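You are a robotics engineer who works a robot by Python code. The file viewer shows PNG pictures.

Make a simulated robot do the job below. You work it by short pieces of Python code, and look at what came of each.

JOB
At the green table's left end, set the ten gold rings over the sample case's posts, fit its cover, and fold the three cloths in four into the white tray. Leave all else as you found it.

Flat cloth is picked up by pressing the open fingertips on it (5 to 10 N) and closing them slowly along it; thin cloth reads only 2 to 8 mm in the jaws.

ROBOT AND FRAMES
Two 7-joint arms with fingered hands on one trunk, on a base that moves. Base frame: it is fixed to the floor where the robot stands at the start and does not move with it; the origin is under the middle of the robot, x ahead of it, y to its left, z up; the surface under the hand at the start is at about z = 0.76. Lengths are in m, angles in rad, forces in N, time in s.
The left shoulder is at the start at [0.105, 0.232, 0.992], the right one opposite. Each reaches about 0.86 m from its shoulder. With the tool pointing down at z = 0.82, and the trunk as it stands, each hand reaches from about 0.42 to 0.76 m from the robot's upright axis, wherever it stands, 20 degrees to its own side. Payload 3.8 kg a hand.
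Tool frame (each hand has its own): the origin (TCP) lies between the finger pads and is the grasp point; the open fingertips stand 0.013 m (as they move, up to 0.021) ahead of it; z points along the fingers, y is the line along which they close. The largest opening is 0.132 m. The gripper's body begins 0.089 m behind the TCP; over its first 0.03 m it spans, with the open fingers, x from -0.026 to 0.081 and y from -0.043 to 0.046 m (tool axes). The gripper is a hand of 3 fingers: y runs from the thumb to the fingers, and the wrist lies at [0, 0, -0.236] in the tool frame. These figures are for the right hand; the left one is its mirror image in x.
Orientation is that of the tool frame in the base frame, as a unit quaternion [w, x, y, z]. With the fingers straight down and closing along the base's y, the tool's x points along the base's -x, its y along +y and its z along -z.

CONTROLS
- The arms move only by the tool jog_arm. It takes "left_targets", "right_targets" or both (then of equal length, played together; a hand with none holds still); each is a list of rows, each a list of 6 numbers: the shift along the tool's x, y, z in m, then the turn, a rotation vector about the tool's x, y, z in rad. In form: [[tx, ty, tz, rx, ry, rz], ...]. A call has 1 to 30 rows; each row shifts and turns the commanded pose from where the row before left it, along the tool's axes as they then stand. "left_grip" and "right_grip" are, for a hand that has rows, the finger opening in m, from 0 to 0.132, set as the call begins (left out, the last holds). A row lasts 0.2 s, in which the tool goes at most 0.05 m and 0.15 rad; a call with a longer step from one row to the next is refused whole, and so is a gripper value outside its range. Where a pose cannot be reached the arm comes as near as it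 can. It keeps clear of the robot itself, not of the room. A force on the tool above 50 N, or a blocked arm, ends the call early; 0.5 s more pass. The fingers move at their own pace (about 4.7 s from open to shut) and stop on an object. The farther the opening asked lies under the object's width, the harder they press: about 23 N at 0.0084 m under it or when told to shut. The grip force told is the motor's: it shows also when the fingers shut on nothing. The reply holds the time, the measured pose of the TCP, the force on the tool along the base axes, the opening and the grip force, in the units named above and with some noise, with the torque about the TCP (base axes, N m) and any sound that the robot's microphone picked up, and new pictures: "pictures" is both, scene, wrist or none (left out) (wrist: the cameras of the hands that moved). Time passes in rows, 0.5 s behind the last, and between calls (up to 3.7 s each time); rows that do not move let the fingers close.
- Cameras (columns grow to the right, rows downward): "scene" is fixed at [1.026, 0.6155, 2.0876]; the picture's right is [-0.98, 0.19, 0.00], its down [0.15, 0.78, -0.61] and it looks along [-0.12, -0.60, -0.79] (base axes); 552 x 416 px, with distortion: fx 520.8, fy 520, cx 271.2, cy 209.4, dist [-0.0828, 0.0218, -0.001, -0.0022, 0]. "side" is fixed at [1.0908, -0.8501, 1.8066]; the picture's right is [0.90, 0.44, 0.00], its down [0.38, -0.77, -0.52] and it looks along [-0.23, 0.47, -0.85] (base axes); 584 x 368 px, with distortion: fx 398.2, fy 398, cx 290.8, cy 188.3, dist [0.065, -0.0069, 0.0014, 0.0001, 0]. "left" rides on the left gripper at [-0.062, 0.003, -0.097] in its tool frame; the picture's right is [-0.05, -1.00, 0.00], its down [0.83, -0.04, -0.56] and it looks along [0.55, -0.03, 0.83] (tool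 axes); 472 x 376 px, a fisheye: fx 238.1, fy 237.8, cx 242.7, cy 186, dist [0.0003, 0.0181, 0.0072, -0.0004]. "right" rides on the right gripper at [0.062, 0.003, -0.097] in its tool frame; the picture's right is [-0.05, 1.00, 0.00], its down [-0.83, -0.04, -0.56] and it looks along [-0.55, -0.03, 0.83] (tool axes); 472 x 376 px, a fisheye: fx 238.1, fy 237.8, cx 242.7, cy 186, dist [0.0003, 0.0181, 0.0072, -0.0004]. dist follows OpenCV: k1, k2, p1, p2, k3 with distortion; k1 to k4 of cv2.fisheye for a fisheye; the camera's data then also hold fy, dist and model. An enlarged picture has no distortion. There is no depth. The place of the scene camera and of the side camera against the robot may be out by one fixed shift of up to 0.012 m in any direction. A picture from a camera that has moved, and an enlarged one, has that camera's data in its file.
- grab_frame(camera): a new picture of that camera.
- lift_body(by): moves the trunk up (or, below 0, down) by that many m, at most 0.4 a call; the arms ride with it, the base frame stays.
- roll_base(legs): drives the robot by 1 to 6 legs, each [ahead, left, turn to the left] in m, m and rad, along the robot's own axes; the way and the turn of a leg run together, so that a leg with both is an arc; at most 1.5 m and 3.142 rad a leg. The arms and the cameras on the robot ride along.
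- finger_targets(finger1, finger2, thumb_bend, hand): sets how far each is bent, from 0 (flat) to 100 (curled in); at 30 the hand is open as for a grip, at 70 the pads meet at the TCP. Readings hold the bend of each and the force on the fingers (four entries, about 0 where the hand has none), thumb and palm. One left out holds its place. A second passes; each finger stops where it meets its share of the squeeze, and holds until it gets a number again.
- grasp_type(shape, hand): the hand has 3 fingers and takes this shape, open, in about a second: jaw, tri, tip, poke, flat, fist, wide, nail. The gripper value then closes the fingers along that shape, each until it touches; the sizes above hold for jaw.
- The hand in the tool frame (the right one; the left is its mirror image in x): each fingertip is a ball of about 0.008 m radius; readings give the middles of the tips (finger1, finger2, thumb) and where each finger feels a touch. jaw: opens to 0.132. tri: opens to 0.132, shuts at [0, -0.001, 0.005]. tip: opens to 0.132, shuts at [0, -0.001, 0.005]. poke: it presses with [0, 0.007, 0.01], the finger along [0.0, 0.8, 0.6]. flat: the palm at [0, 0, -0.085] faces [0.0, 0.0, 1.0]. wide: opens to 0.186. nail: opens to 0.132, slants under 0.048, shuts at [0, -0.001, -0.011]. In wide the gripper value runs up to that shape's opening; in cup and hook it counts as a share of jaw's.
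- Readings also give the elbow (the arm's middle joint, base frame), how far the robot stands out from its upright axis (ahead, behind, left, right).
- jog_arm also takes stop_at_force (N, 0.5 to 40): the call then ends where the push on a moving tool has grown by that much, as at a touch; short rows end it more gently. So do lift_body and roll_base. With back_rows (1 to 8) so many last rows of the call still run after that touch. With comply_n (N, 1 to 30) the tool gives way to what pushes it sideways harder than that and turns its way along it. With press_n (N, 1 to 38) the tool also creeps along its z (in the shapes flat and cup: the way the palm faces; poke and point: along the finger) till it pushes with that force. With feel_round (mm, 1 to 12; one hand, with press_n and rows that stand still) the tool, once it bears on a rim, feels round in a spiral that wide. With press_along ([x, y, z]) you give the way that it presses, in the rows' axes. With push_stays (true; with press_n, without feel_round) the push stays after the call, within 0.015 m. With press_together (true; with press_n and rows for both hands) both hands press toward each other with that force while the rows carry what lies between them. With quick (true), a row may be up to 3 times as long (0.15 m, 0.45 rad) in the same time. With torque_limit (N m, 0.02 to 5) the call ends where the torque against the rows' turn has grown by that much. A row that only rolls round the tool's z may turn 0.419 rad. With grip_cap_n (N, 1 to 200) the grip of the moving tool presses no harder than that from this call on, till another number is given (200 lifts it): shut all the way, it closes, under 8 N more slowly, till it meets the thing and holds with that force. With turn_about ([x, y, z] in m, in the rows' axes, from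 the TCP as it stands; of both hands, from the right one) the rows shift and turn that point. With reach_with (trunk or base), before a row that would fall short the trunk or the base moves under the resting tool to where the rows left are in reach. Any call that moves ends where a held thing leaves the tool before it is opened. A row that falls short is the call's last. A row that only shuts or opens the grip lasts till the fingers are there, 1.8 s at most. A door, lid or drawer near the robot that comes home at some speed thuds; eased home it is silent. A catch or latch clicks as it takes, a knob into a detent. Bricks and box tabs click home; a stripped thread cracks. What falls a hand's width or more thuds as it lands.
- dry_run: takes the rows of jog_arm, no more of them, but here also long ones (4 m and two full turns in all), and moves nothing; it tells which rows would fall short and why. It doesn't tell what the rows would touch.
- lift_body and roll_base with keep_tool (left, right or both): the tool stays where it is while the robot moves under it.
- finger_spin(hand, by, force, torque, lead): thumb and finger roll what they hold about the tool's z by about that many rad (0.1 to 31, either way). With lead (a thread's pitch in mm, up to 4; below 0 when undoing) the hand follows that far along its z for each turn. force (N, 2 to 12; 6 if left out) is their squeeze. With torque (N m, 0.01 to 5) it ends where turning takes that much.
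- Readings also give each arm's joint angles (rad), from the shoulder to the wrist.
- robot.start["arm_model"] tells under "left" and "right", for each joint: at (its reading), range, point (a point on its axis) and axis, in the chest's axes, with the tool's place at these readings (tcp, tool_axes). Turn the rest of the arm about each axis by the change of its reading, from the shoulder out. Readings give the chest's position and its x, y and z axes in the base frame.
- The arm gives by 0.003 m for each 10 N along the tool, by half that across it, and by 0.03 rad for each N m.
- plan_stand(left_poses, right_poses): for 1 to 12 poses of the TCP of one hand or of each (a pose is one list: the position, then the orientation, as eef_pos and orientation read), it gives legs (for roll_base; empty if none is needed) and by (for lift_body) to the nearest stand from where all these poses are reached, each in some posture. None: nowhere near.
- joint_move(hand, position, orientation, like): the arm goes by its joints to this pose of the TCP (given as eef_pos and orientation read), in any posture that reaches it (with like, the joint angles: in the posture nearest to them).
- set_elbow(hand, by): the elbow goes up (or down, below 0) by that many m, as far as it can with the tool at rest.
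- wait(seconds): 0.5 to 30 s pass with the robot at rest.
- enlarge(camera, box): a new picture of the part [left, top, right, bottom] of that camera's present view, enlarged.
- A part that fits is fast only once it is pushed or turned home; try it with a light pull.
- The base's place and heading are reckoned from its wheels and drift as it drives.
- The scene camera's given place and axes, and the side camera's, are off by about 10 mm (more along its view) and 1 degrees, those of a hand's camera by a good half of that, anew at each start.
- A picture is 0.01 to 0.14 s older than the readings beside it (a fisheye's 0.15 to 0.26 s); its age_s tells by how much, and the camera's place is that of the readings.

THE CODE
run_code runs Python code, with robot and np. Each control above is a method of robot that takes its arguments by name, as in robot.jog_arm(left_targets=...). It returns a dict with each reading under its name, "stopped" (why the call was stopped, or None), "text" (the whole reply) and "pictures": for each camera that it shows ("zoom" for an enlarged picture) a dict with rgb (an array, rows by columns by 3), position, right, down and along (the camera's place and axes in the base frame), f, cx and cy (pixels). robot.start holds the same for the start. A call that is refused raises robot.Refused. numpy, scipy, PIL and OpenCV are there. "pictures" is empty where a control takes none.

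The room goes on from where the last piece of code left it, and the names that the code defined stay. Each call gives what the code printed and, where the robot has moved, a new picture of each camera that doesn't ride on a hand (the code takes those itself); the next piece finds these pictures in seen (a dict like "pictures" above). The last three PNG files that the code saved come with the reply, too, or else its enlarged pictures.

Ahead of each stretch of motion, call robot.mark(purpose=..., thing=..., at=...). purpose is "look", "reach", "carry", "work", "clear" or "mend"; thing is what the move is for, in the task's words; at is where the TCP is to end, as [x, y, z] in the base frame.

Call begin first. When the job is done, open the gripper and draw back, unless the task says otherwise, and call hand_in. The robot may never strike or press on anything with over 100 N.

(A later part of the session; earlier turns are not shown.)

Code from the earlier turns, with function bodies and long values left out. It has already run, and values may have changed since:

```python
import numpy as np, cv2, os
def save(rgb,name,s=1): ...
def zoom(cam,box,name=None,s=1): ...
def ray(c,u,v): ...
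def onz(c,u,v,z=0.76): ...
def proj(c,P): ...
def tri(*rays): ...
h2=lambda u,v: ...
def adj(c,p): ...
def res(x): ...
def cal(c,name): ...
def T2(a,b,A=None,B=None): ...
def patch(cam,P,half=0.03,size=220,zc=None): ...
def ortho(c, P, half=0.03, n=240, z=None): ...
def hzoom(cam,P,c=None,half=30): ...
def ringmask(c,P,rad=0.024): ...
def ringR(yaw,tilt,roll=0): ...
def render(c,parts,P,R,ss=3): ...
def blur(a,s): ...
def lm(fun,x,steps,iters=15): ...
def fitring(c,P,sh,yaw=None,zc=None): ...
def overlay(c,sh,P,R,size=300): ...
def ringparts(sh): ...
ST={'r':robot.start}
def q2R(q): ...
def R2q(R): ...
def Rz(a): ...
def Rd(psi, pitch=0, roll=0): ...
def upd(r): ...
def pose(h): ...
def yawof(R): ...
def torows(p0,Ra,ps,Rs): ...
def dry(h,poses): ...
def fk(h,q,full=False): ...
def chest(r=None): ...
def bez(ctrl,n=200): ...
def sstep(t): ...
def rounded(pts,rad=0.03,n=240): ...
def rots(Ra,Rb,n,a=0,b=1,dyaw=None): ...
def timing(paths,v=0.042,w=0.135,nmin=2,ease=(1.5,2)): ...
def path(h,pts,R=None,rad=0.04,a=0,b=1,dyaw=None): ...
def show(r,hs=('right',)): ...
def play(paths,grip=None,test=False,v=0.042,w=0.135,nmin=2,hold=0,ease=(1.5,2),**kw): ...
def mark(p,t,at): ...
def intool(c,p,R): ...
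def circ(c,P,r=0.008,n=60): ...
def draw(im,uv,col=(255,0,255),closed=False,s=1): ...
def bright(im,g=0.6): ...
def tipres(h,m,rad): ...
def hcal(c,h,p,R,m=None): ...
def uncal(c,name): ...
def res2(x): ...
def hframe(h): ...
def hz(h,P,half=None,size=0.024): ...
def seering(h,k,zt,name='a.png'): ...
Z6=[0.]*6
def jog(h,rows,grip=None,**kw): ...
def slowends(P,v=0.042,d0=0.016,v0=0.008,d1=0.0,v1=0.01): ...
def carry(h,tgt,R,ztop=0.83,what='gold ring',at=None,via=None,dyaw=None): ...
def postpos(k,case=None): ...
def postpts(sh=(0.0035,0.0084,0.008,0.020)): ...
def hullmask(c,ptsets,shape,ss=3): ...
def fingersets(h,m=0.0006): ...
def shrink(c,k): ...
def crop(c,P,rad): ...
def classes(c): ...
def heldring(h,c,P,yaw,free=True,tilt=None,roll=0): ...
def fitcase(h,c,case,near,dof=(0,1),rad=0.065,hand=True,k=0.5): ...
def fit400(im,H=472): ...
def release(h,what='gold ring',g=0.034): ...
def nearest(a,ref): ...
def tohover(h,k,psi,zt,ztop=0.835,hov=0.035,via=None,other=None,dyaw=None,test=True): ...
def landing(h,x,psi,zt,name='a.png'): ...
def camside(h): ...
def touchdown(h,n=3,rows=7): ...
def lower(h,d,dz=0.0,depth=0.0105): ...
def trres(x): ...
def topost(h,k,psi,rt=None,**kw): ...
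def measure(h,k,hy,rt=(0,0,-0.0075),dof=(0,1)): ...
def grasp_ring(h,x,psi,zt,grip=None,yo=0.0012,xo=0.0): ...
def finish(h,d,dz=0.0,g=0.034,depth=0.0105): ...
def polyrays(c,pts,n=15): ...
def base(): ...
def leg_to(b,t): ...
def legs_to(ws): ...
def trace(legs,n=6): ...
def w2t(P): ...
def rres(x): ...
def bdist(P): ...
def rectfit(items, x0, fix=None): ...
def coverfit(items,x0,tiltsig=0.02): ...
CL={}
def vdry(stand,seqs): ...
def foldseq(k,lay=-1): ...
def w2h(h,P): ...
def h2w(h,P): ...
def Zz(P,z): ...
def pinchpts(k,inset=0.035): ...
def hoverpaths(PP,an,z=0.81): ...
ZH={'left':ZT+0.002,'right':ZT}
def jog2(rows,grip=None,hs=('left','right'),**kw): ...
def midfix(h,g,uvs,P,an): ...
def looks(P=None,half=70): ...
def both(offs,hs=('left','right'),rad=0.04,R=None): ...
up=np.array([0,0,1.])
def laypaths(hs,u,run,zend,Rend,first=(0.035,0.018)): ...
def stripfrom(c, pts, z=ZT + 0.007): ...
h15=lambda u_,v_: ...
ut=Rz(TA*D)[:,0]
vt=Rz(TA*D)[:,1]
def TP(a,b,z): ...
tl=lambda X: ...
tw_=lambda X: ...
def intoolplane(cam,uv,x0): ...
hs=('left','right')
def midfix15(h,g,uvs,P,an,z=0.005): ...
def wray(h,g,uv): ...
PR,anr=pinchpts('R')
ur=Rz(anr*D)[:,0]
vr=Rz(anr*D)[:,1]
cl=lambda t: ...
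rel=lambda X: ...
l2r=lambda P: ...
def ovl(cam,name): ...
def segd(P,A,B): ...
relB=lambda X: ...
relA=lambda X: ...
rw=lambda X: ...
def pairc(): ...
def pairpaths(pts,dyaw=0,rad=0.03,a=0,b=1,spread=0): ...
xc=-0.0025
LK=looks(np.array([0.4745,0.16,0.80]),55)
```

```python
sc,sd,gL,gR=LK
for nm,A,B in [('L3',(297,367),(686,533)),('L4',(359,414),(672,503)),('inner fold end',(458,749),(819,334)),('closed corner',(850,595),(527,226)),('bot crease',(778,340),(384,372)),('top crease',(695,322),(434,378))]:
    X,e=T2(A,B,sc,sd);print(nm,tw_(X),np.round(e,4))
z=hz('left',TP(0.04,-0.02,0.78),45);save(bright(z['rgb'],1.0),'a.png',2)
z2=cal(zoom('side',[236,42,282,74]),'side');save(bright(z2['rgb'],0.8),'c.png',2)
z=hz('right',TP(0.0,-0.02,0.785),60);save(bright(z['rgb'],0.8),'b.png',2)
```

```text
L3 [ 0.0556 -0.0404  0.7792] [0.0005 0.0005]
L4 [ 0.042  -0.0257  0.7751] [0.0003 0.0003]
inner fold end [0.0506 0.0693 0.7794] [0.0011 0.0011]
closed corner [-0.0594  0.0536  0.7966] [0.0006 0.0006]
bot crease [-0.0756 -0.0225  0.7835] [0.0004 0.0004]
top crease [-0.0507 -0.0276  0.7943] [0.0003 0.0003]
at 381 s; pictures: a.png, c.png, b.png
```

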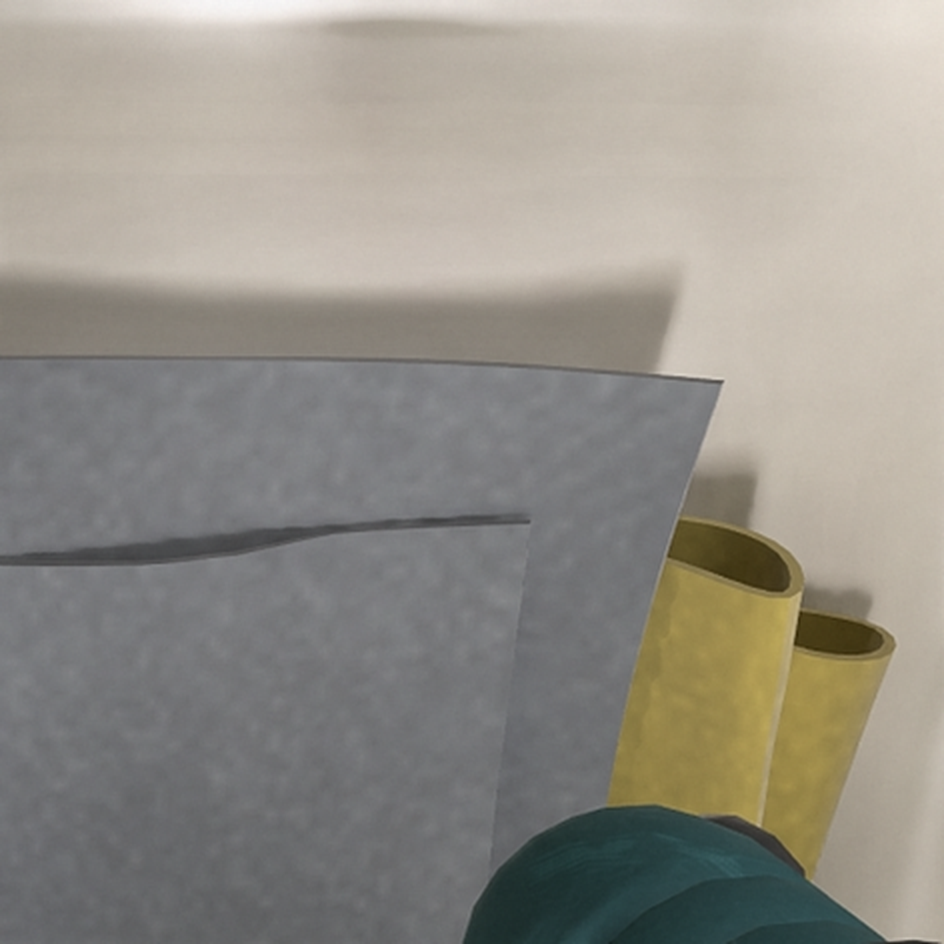

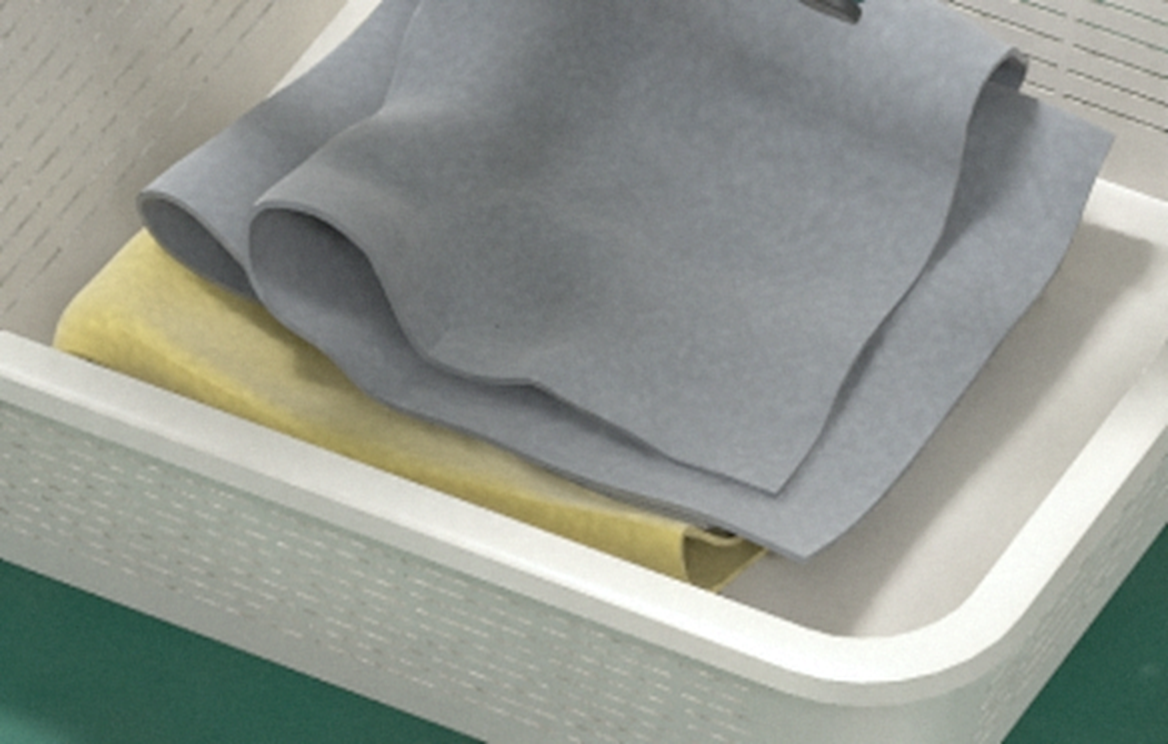

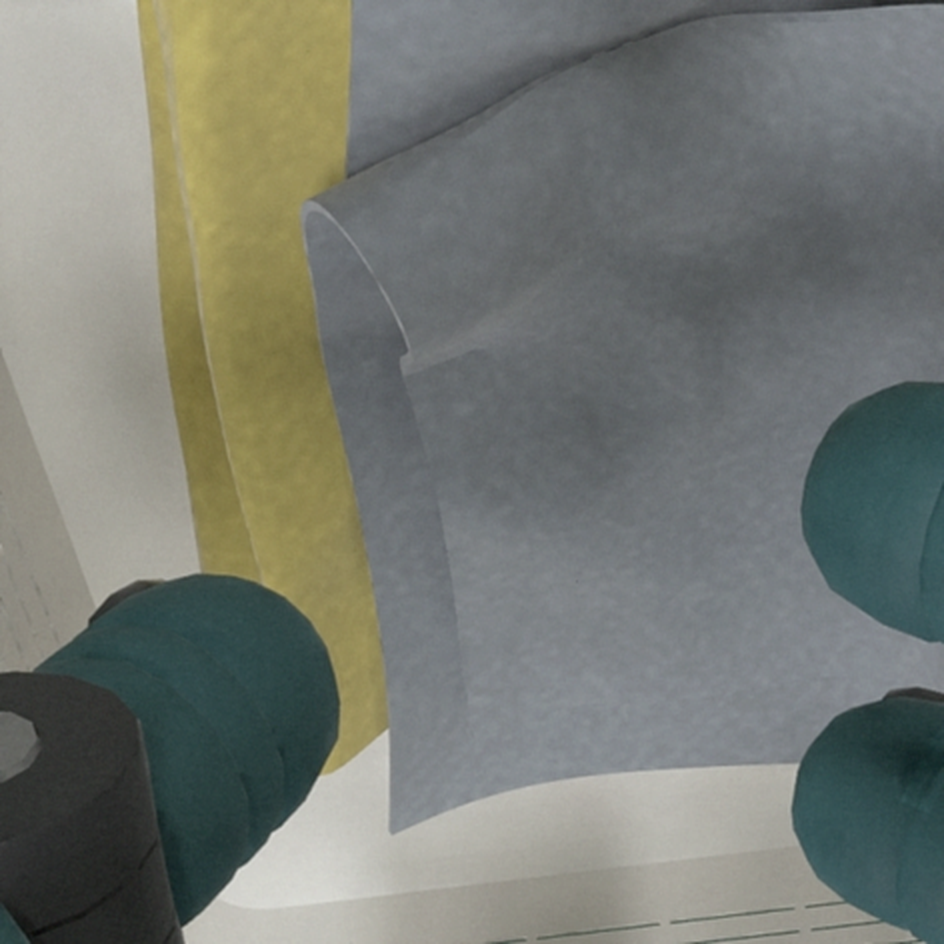

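```python
def pairto(via,ends,rad=0.06,a=0,b=0.85):
    C0=pairc();C1=(ends['left'][0]+ends['right'][0])/2;Pc=rounded([C0]+list(via)+[C1],rad);n=len(Pc)
    t=np.clip((np.linspace(0,1,n)-a)/(b-a),0,1);t=0.5*t+0.5*sstep(t);out={}
    for h in('left','right'):
        p,R=pose(h);o0=p-C0;o1=ends[h][0]-C1
        a0=np.arctan2(o0[1],o0[0]);da=(np.arctan2(o1[1],o1[0])-a0+np.pi)%(2*np.pi)-np.pi
        r0,r1=np.linalg.norm(o0[:2]),np.linalg.norm(o1[:2]);rr=r0+(r1-r0)*t+0.012*np.sin(np.pi*t);aa=a0+da*t
        out[h]=(Pc+np.c_[rr*np.cos(aa),rr*np.sin(aa),o0[2]+(o1[2]-o0[2])*t],rots(R,ends[h][1],n,a,b))
    return out
PRs={h:PR[h]+0.007*ur for h in hs};Cr=(PRs['left']+PRs['right'])/2
pa=pairto([np.array([0.55,-0.03,0.895]),Zz(Cr,0.865)],{h:(Zz(PRs[h],0.81),Rd(anr+90)) for h in hs})
if play(pa,test=True):
    mark('reach','red cloth',Zz(PRs['left'],0.773))
    r=play(pa,grip={h:0.05 for h in hs})
    LK=looks(Zz(CL['R']['c'],0.77),75)
```

```text
17 rows: every row is in reach
t=384.8 left p=[0.7349, -0.1389, 0.8087] yaw=84.7 z=[ 0.002  0.007 -1.   ] F=[-0.9, 0.3, -0.3] w=0.0484 gf=0.1 ff=[0.0, 0.0, 0.0, 0.1, 0.0, 0.0] stop=None
t=384.8 right p=[0.7303, -0.2832, 0.8078] yaw=84.5 z=[-0.003  0.    -1.   ] F=[0.4, 0.1, 0.5] w=0.0496 gf=0.1 ff=[0.0, 0.1, 0.0, 0.1, 0.0, 0.1] stop=None
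  | left joints allow a turn about the tool's z of: [0.0, 0.0] | right joints allow a turn about the tool's z of: [5.411, -0.524]
at 385 s; pictures: scene, side, a.png, b.png, c.png
```

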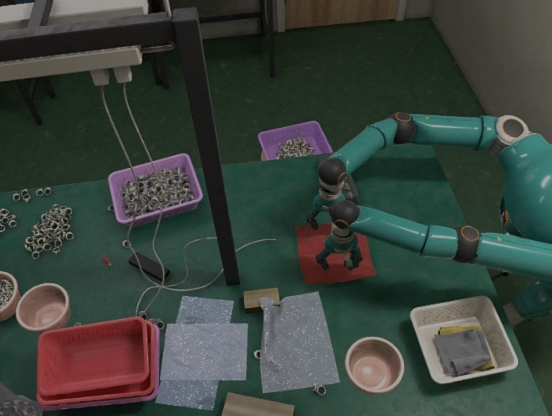

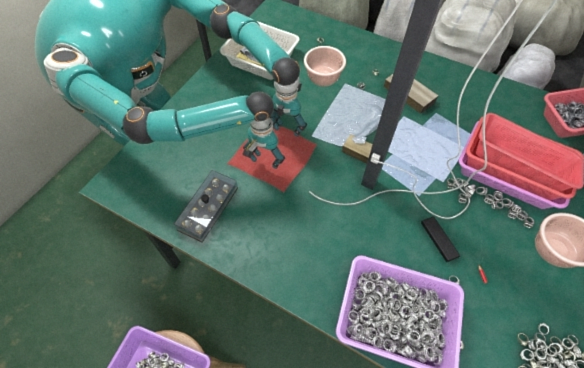

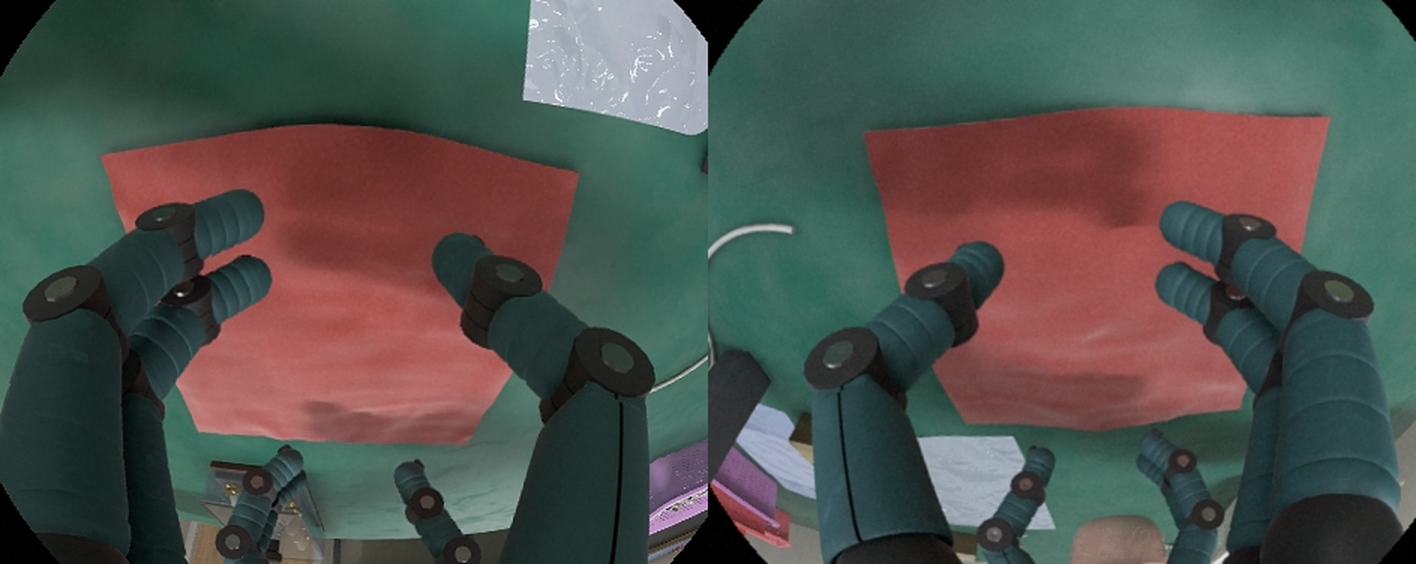

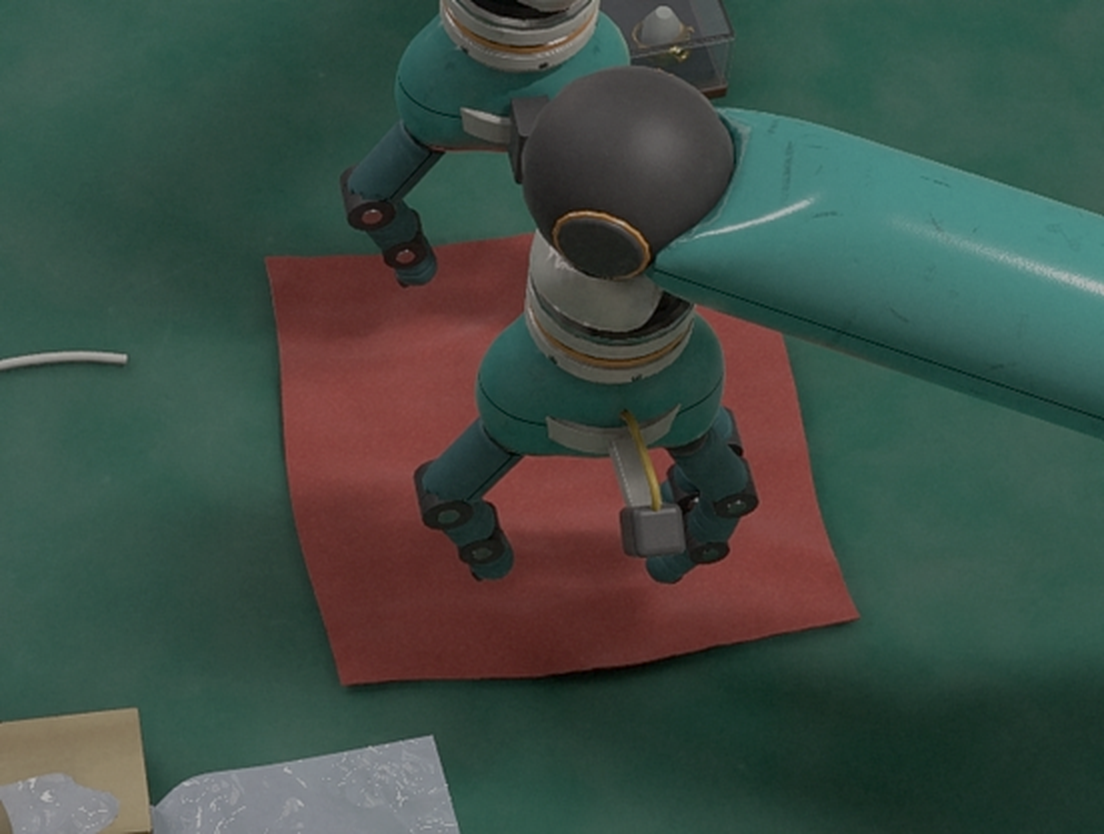

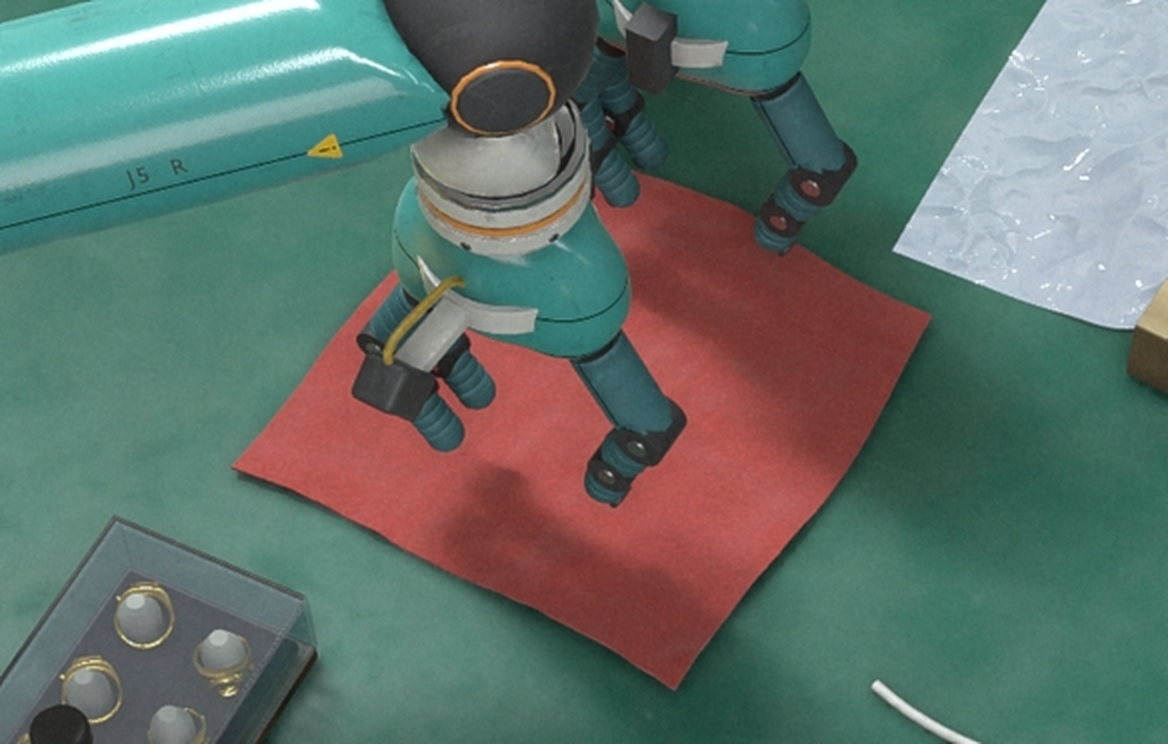

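```python
sc,sd,gL,gR=LK
PMr={'left':midfix15('left',gL,[(101,155),(579,173)],PR['left'],anr),'right':midfix15('right',gR,[(1330-708,117),(864-708,132)],PR['right'],anr)}
print(PMr);print(ST['r']['text'])
for dv in (0,-0.003,-0.006):
  for du in(0.007,):
    Q={h:PMr[h]+du*ur+dv*vr for h in hs}
    print(dv,vdry(base(),{h:[(Zz(Q[h],0.795),Rd(anr+90)),(Zz(Q[h],0.771),Rd(anr+90)),(Zz(Q[h],0.82),Rd(anr+90))] for h in hs}))
```

```text
left len 0.20997765381810682 mid-P along -0.002989269823291398 edge 0.0254041408577035 ang -5.506474785571054
right len 0.20556649121858553 mid-P along -0.006954061034638622 edge -0.04681272580026837 ang -5.385353946951925
{'left': array([ 0.7271, -0.1395,  0.7606]), 'right': array([ 0.7175, -0.2815,  0.7606])}
t: 384.8
left_eef_pos: [0.7349, -0.1389, 0.8087]
left_orientation: [0.003, -0.674, 0.739, 0.002]
left_ft_force: [-0.9, 0.3, -0.3]
left_ft_torque: [-0.07, -0.13, 0.01]
left_grip_width: 0.0484
left_grip_force: 0.1
left_shape: jaw
left_bend: [55.0, 55.0, 55.0]
left_finger forces: [0.0, 0.0, 0.0, 0.1, 0.0, 0.0]
left_fingertips: [[-0.012, 0.0329, 0.0047], [0.0126, 0.0323, 0.0063], [0.0002, -0.034, 0.0046]]
left_joint angles: [2.306, 0.232, -1.382, 0.3, -1.482, 1.649, 0.497]
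left_elbow: [0.472, -0.0, 1.0191]
right_eef_pos: [0.7303, -0.2832, 0.8078]
right_orientation: [-0.001, -0.672, 0.74, 0.001]
right_ft_force: [0.4, 0.1, 0.5]
right_ft_torque: [-0.02, 0.06, 0.02]
right_grip_width: 0.0496
right_grip_force: 0.1
right_shape: jaw
right_bend: [55.0, 55.0, 55.0]
right_finger forces: [0.0, 0.1, 0.0, 0.1, 0.0, 0.1]
right_fingertips: [[0.0122, 0.0338, 0.0057], [-0.0117, 0.0328, 0.0062], [0.0003, -0.0341, 0.0035]]
right_joint angles: [2.119, 0.805, -1.22, 0.977, 1.569, -1.695, -2.421]
right_elbow: [0.4739, -0.432, 1.008]
left joints allow a turn about the tool's z of: [0.0, 0.0]
right joints allow a turn about the tool's z of: [5.411, -0.524]
trunk travel left (down, up): [-0.277, 0.204]
robot x, y, heading: [0.0613, -0.1091, -0.023]
stands out: [0.75, 0.29, 0.31, 0.38]
chest position: [0.1199, -0.1123, 0.9805]
chest axes: [[0.8306, -0.0182, -0.5566], [0.022, 0.9998, 0.0001], [0.5564, -0.0123, 0.8308]]
0 every row is in reach
-0.003 left hand would fall short: row 3 (row 3: the arm is stretched; short by 0.013 m and 0.0 rad; the last pose is in reach with the trunk moved by -0.05 m; with reach_with the robot looks for a place from which the rows are in reach)
-0.006 left hand would fall short: row 3 (row 3: the arm is stretched; short by 0.025 m and 0.0 rad; no clear posture reaches the last pose from here; it does with the base 0.1 m ahead and 0.0 to the left; it does with the tool turned by [-0.017, -0.262, 0.0] rad about the base axes; with reach_with the robot looks for a place from which the rows are in reach)
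at 385 s; pictures: scene, side
```

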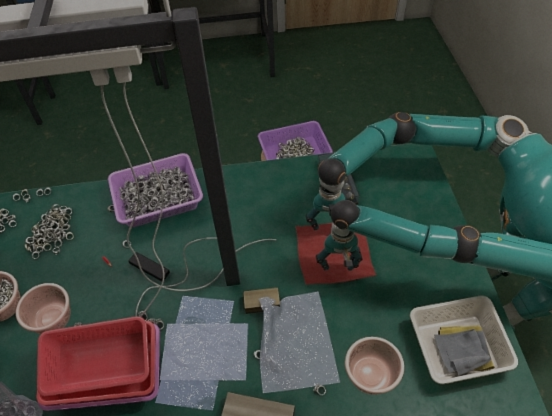

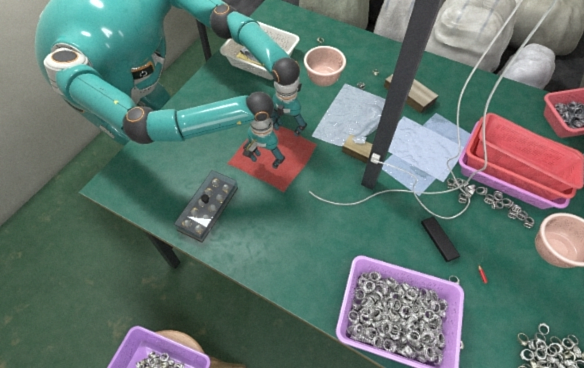

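```python
PQ={'left':PMr['left']+0.007*ur,'right':PMr['right']+0.007*ur-0.02*vr};RQ={'left':Rd(anr+90,-2.5,-0.7),'right':Rd(anr+90)}
pa={h:path(h,[Zz(PQ[h],0.793),Zz(PQ[h],ZH[h]+0.021)],RQ[h],rad=0.008,b=0.6) for h in hs}
if play(pa,test=True,v=0.014):
    r=play(pa,v=0.014)
    mark('work','red cloth: pinch up',Zz(PQ['left'],0.772))
    r=jog2([Z6]*7,press_n=7)
    r=jog2([Z6]*13,grip=0,press_n=7,grip_cap_n=7.5)
    mark('work','red cloth: fold in half',Zz(PQ['left']-0.05*ur+0.055*vr,0.885))
    pa={h:path(h,[pose(h)[0]+0.06*up-0.01*ur+0.003*vr,pose(h)[0]+0.112*up-0.03*ur+0.02*vr,pose(h)[0]+0.112*up-0.05*ur+0.055*vr],Rd(anr+90),rad=0.03,a=0.4) for h in hs}
    if play(pa,test=True,v=0.02):
        r=play(pa,v=0.02)
    LK=looks(Zz(CL['R']['c']-0.05*ur+0.05*vr,0.81),75)
```

```text
5 rows: every row is in reach
t=386.1 left p=[0.7364, -0.1406, 0.7788] yaw=84.8 z=[ 0.006 -0.048 -0.999] F=[-0.6, 0.3, 0.2] w=0.0484 gf=0.0 ff=[0.0, 0.0, 0.1, 0.0, 0.0, 0.0] stop=None
t=386.1 right p=[0.7228, -0.3023, 0.7771] yaw=85.1 z=[-0.001 -0.001 -1.   ] F=[0.2, -0.1, 0.5] w=0.0496 gf=0.0 ff=[0.0, 0.1, 0.1, 0.0, 0.1, 0.0] stop=None
  | left joints allow a turn about the tool's z of: [3.491, -2.443] | right joints allow a turn about the tool's z of: [5.411, -0.524]
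t=388.0 left p=[0.7349, -0.1416, 0.7731] yaw=84.8 z=[ 0.004 -0.045 -0.999] F=[0.0, -0.2, 8.4] w=0.049 gf=0.0 ff=[0.1, 0.1, 0.0, 0.1, 0.1, 0.0] stop=None
t=388.0 right p=[0.7217, -0.3023, 0.7687] yaw=85.1 z=[-0.004 -0.001 -1.   ] F=[0.4, -0.5, 6.2] w=0.0498 gf=0.0 ff=[0.0, 0.0, 0.1, 0.0, 0.1, 0.1] stop=None
  | left joints allow a turn about the tool's z of: [3.491, -2.443] | right joints allow a turn about the tool's z of: [5.411, -0.524]
t=390.9 left p=[0.7345, -0.1423, 0.7736] yaw=84.6 z=[ 0.001 -0.045 -0.999] F=[-1.8, 1.0, 3.0] w=0.0 gf=0.2 ff=[0.1, 0.0, 0.0, 0.0, 0.0, 0.0] stop=stopped in row 1 (left hand): the held thing left the tool; the commanded pose is now the measured one
t=390.9 right p=[0.7228, -0.3013, 0.7692] yaw=85.1 z=[-0.003  0.    -1.   ] F=[0.0, -0.6, 1.8] w=0.0046 gf=7.2 ff=[0.0, 0.1, 0.0, 0.0, 0.1, 0.0] stop=stopped in row 1 (left hand): the held thing left the tool; the commanded pose is now the measured one
  | left joints allow a turn about the tool's z of: [3.491, -2.443] | right joints allow a turn about the tool's z of: [5.411, -0.524] | stopped in row 1 (left hand): the held thing left the tool; the commanded pose is now the measured one
10 rows: every row is in reach
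t=393.6 left p=[0.6901, -0.0823, 0.8835] yaw=84.7 z=[ 0.006 -0.003 -1.   ] F=[-0.5, 0.4, 0.2] w=0.0 gf=3.0 ff=[0.0, 0.1, 0.0, 0.0, 0.1, 0.1] stop=None
t=393.6 right p=[0.6771, -0.242, 0.8808] yaw=85.1 z=[-0.001  0.001 -1.   ] F=[0.4, -0.2, -0.1] w=0.0013 gf=7.5 ff=[0.0, 0.1, 0.0, 0.1, 0.0, 0.0] stop=None
  | left joints allow a turn about the tool's z of: [3.665, -2.269] | right joints allow a turn about the tool's z of: [5.236, -0.698]
at 394 s; pictures: scene, side, a.png, b.png, c.png
```

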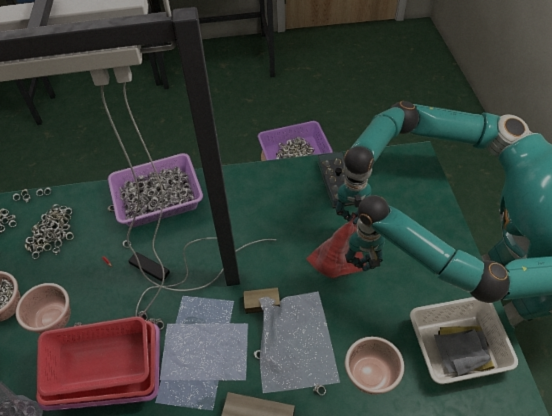

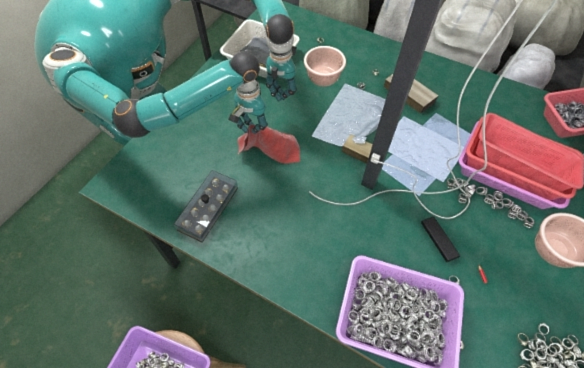

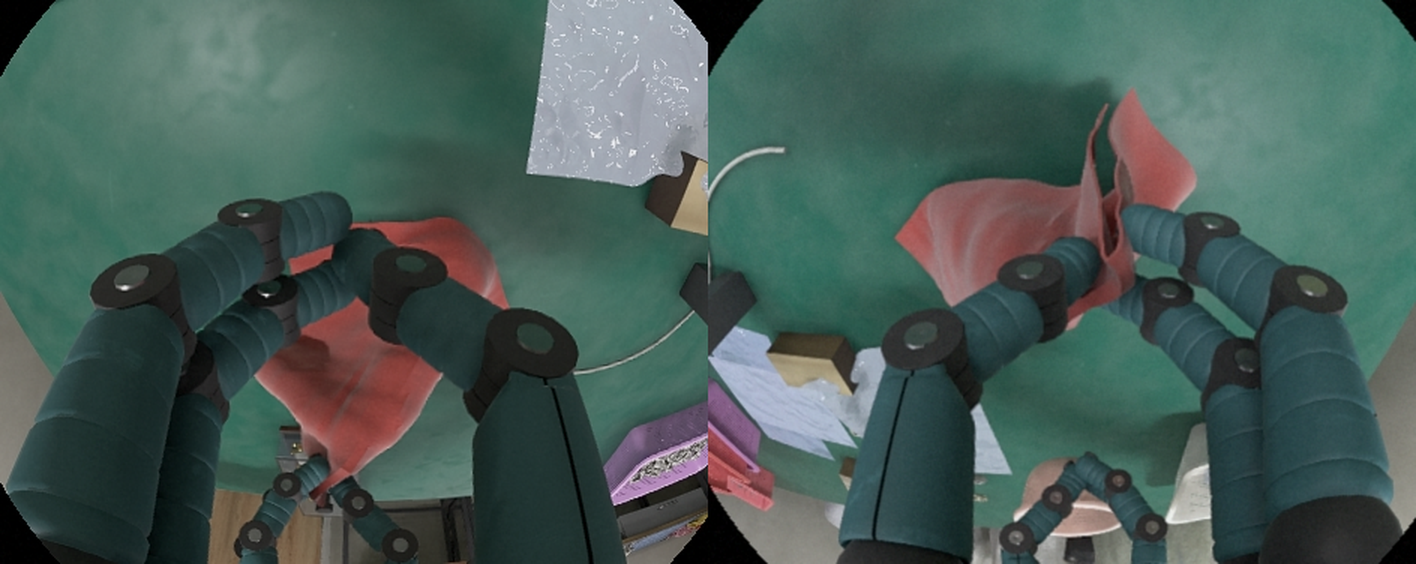

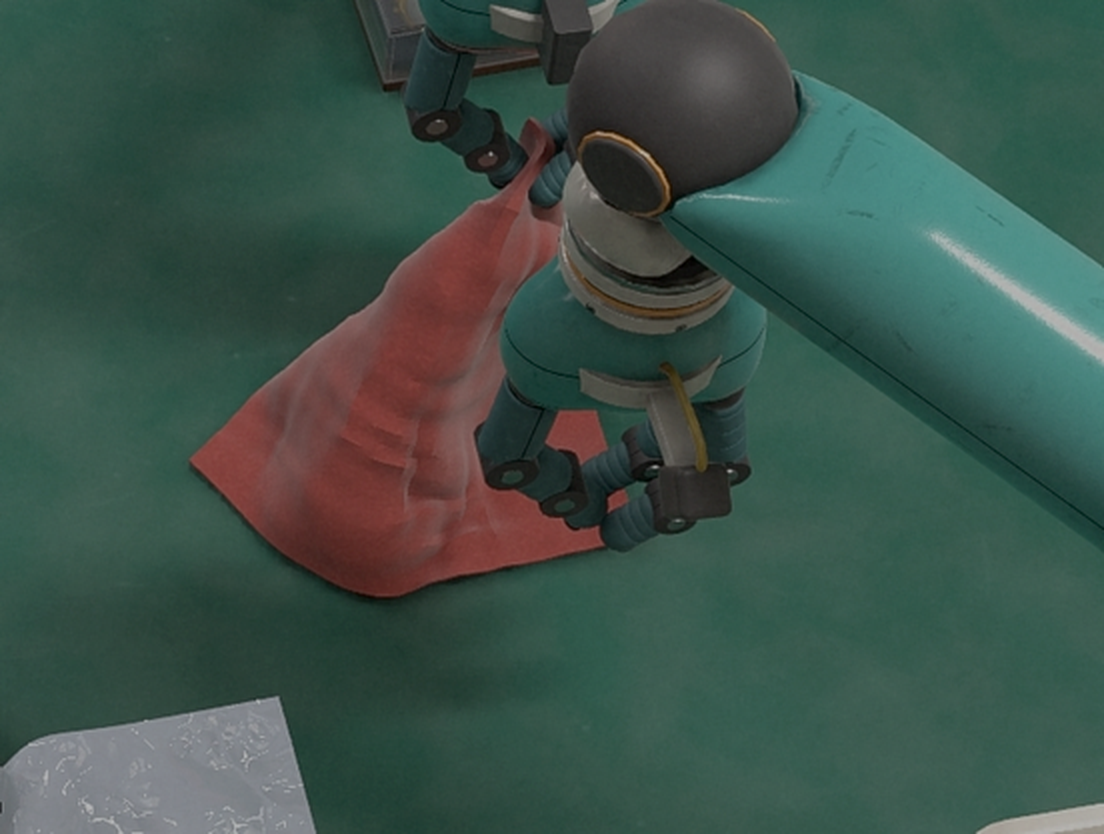

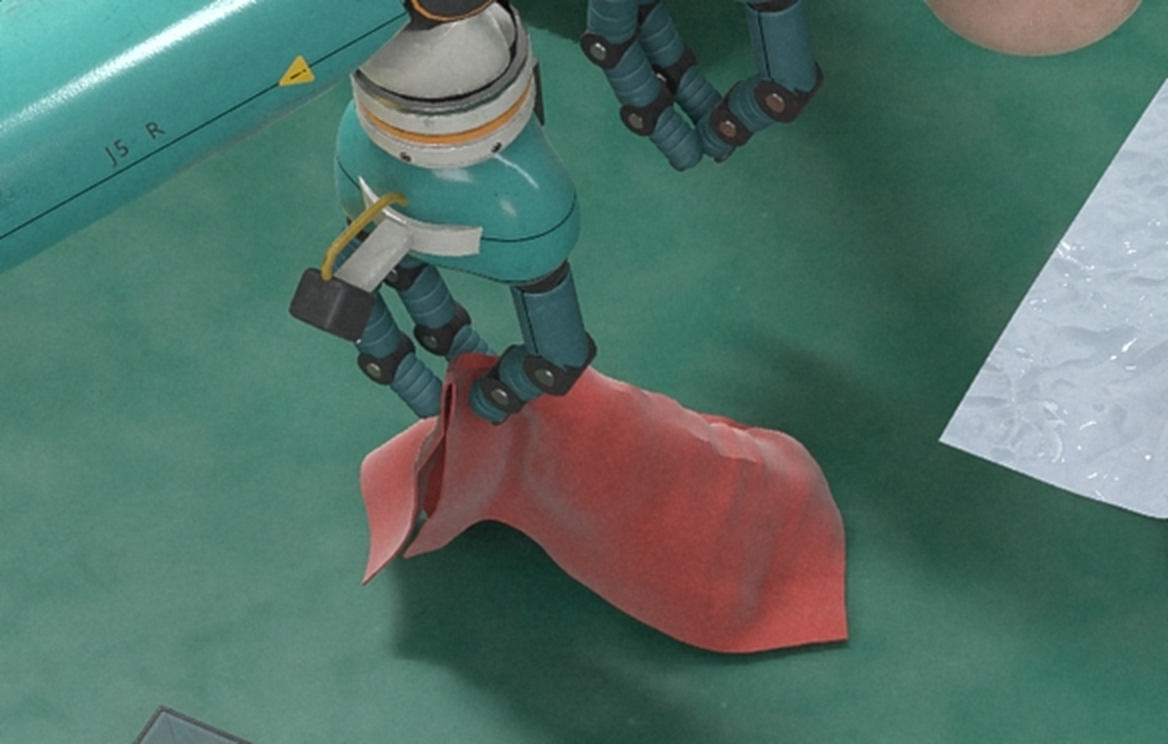

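```python
sc,sd,gL,gR=LK
print('far+',T2((189,461),(847,639),sc,sd))
E=[onz(sc,*h2(*uv),0.76) for uv in [(189,461),(240,515),(290,562),(340,589),(390,597),(440,581),(520,565),(605,547)]]
E=np.array(E);print(np.round(E,4),np.round(np.cumsum(np.linalg.norm(np.diff(E,axis=0),axis=1)),4))
print('near edge',onz(sc,*h2(598,412),0.76),onz(sc,*h2(628,500),0.76))
for uv in [(350,222),(440,217),(485,250),(508,305)]: print('L',h2w('left',onz(gL,*h15(*uv),0.762)))
print(h2w('right',pose('right')[0]))
z3=cal(zoom('scene',[300,215,390,285]),'scene');save(bright(z3['rgb'],0.7),'b.png',2)
```

```text
far+ (array([ 0.8047, -0.1961,  0.7587]), [7.187470483899023e-05, 7.187470483940875e-05])
[[ 0.8049 -0.1953  0.76  ]
 [ 0.7907 -0.1656  0.76  ]
 [ 0.7764 -0.1397  0.76  ]
 [ 0.7599 -0.1232  0.76  ]
 [ 0.7414 -0.1153  0.76  ]
 [ 0.7198 -0.1181  0.76  ]
 [ 0.6864 -0.1184  0.76  ]
 [ 0.6505 -0.119   0.76  ]] [0.033  0.0625 0.0858 0.106  0.1277 0.1612 0.197 ]
near edge [ 0.6338 -0.1818  0.76  ] [ 0.6347 -0.1383  0.76  ]
L [ 0.6738 -0.125   0.762 ]
L [ 0.7322 -0.1226  0.762 ]
L [ 0.7669 -0.1478  0.762 ]
L [ 0.7954 -0.1983  0.762 ]
[ 0.6598 -0.2394  0.8808]
at 394 s; pictures: b.png
```

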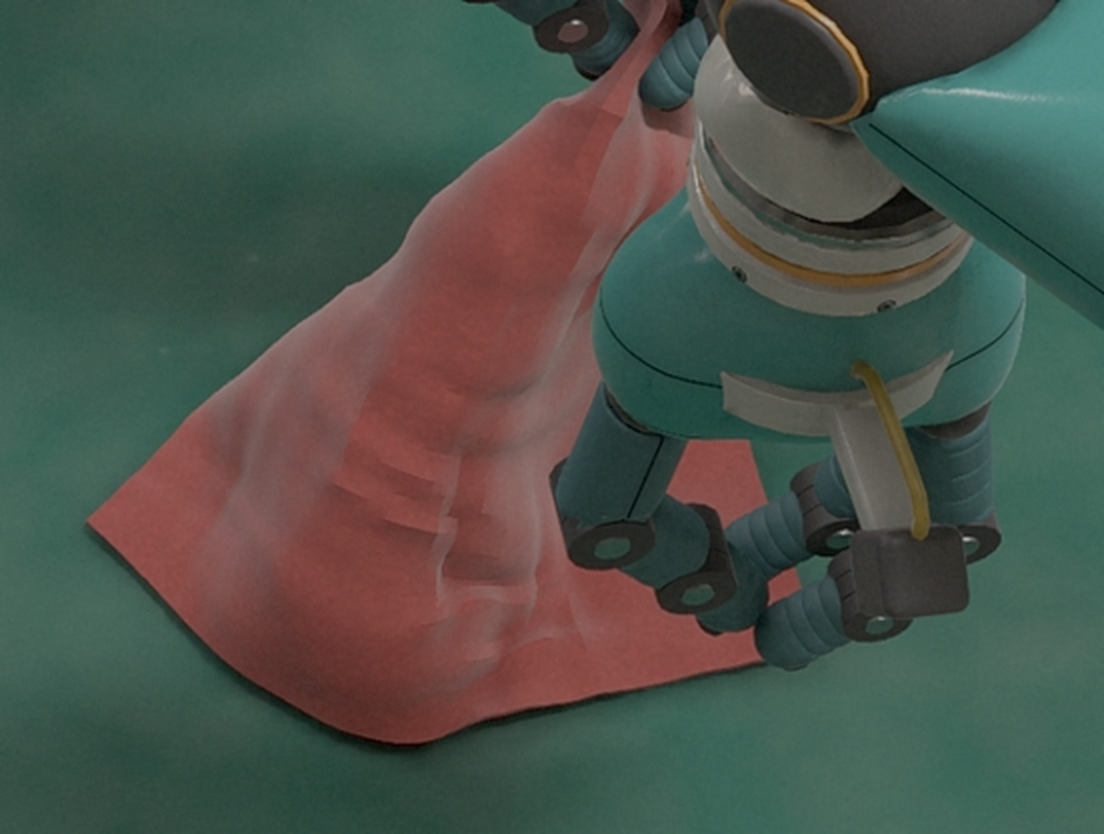

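```python
eR=w2h('right',np.array([0.585,-0.245,0.825]));eL=np.array([0.708,-0.155,0.835])
pa={'right':path('right',[eR],Rd(42)),'left':path('left',[np.array([0.70,-0.12,0.875]),eL],Rd(42),rad=0.03)}
if play(pa,test=True,v=0.016):
    mark('mend','red cloth: pinch its far side again',Zz(eL,0.773))
    r=play(pa,v=0.016,grip={'left':0.05})
    LK=looks(np.array([0.66,-0.19,0.78]),70)
```

```text
8 rows: every row is in reach
t=395.8 right p=[0.6031, -0.2459, 0.824] yaw=41.7 z=[ 0.005 -0.002 -1.   ] F=[0.4, 0.1, 0.3] w=0.0013 gf=7.4 ff=[0.1, 0.0, 0.0, 0.0, 0.0, 0.0] stop=None
t=395.8 left p=[0.7085, -0.1543, 0.8348] yaw=42.1 z=[-0.001  0.004 -1.   ] F=[-0.5, 0.5, 0.1] w=0.049 gf=0.1 ff=[0.0, 0.0, 0.0, 0.0, 0.1, 0.1] stop=None
  | left joints allow a turn about the tool's z of: [2.967, -2.967] | right joints allow a turn about the tool's z of: [4.189, -1.745]
at 396 s; pictures: scene, side, a.png, b.png, c.png
```

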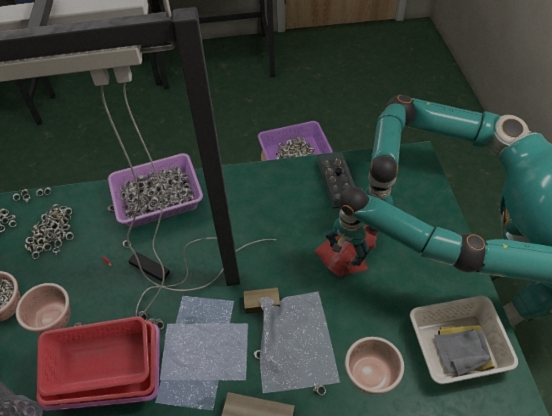

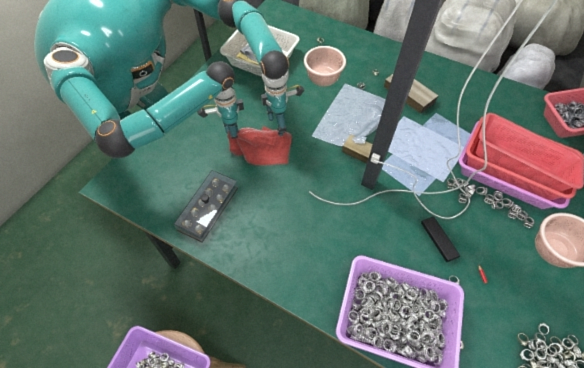

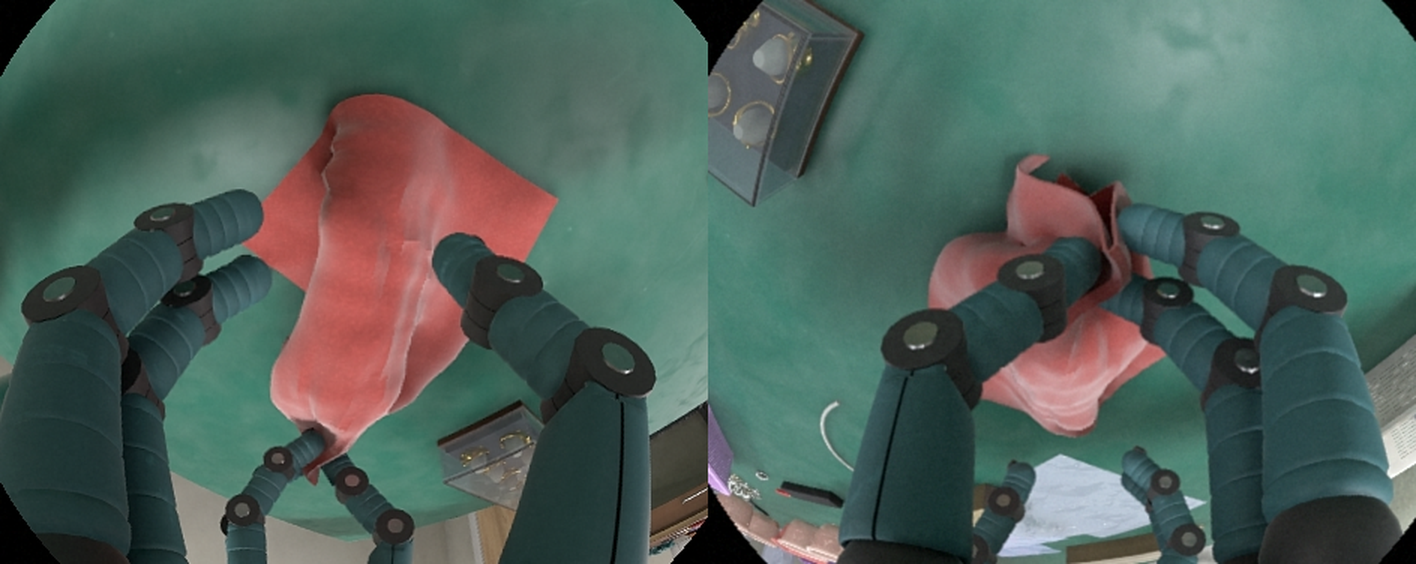

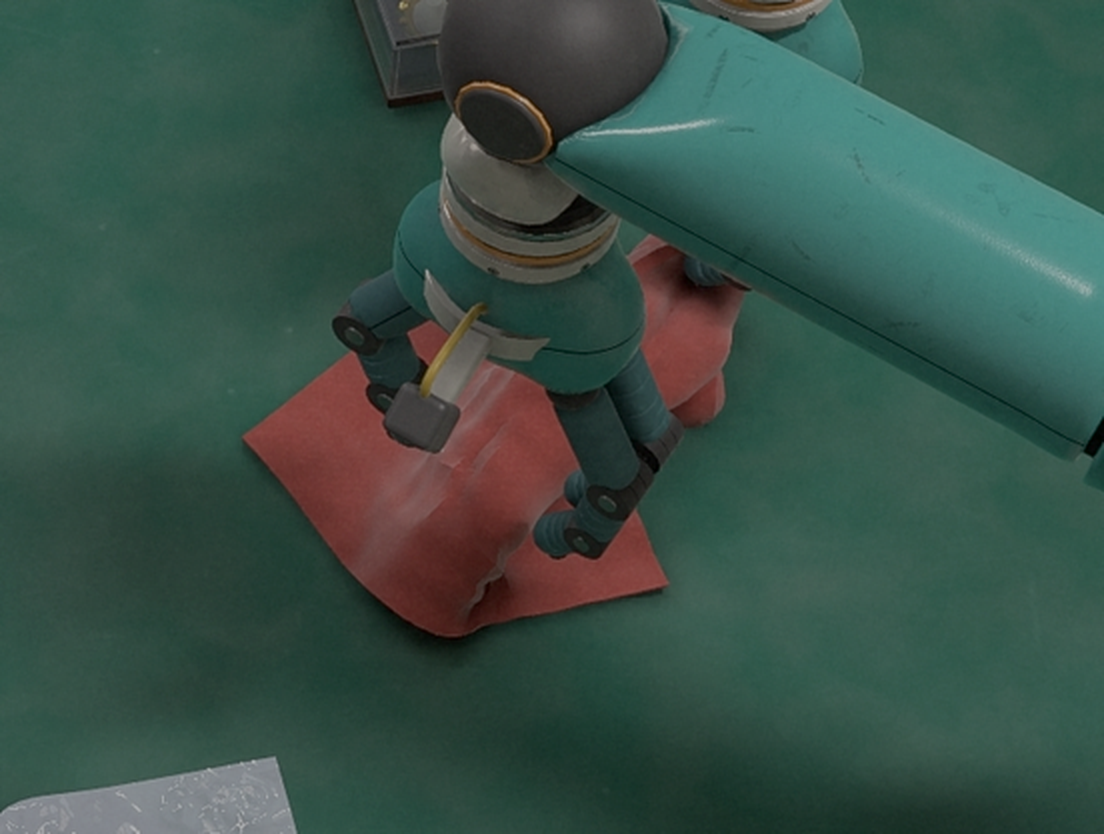

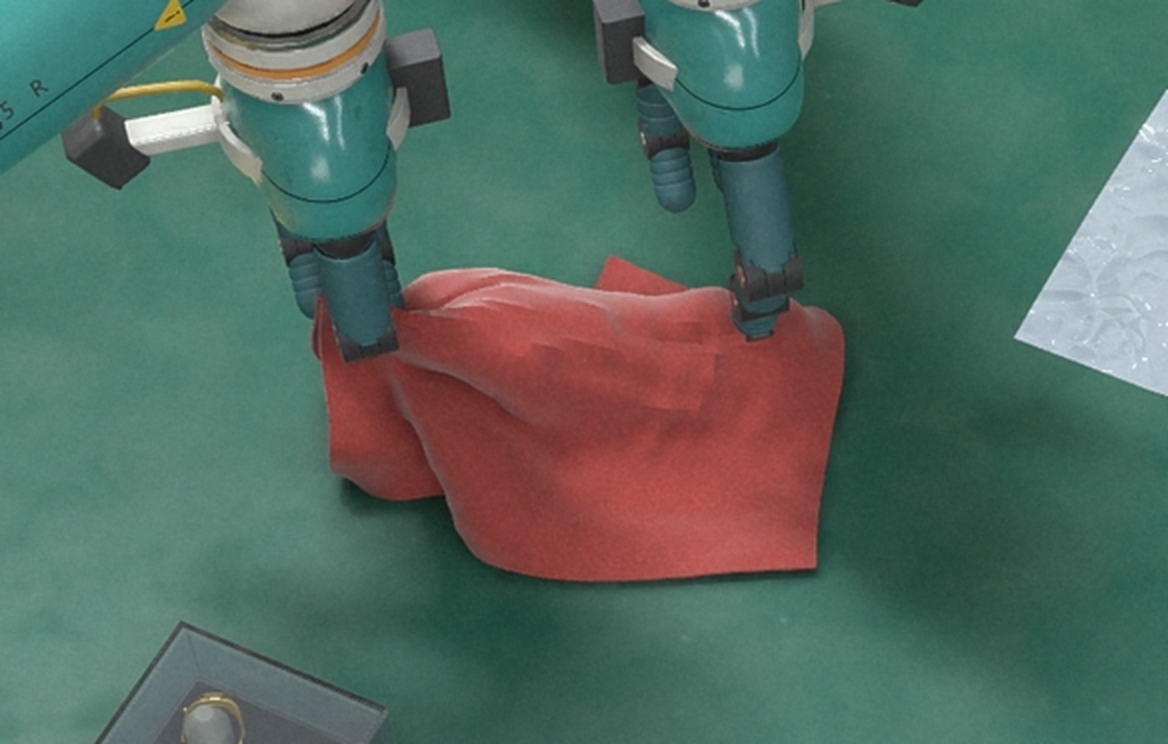

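```python
zL=hz('left',np.array([0.715,-0.15,0.77]),95);save(bright(zL['rgb'],0.9),'a.png',2)
zS=cal(zoom('scene',[312,235,372,280]),'scene');save(bright(zS['rgb'],0.7),'b.png',2)
zD=cal(zoom('side',[245,120,305,168]),'side');save(bright(zD['rgb'],0.9),'c.png',2)
sc,sd,gL,gR=LK
print('far',T2((243,439),(816,568),sc,sd),'near',T2((668,585),(611,255),sc,sd))
print('L far',onz(gL,*h15(558,199),0.761),'L near',onz(gL,*h15(243,246),0.761))
```

```text
far (array([ 0.7738, -0.2198,  0.7585]), [0.0002991245710791613, 0.000299124571078874]) near (array([ 0.6339, -0.1197,  0.7612]), [2.1047345641583806e-05, 2.1047345641475084e-05])
L far [ 0.781  -0.2323  0.761 ] L near [ 0.6421 -0.1355  0.761 ]
at 396 s; pictures: a.png, b.png, c.png
```

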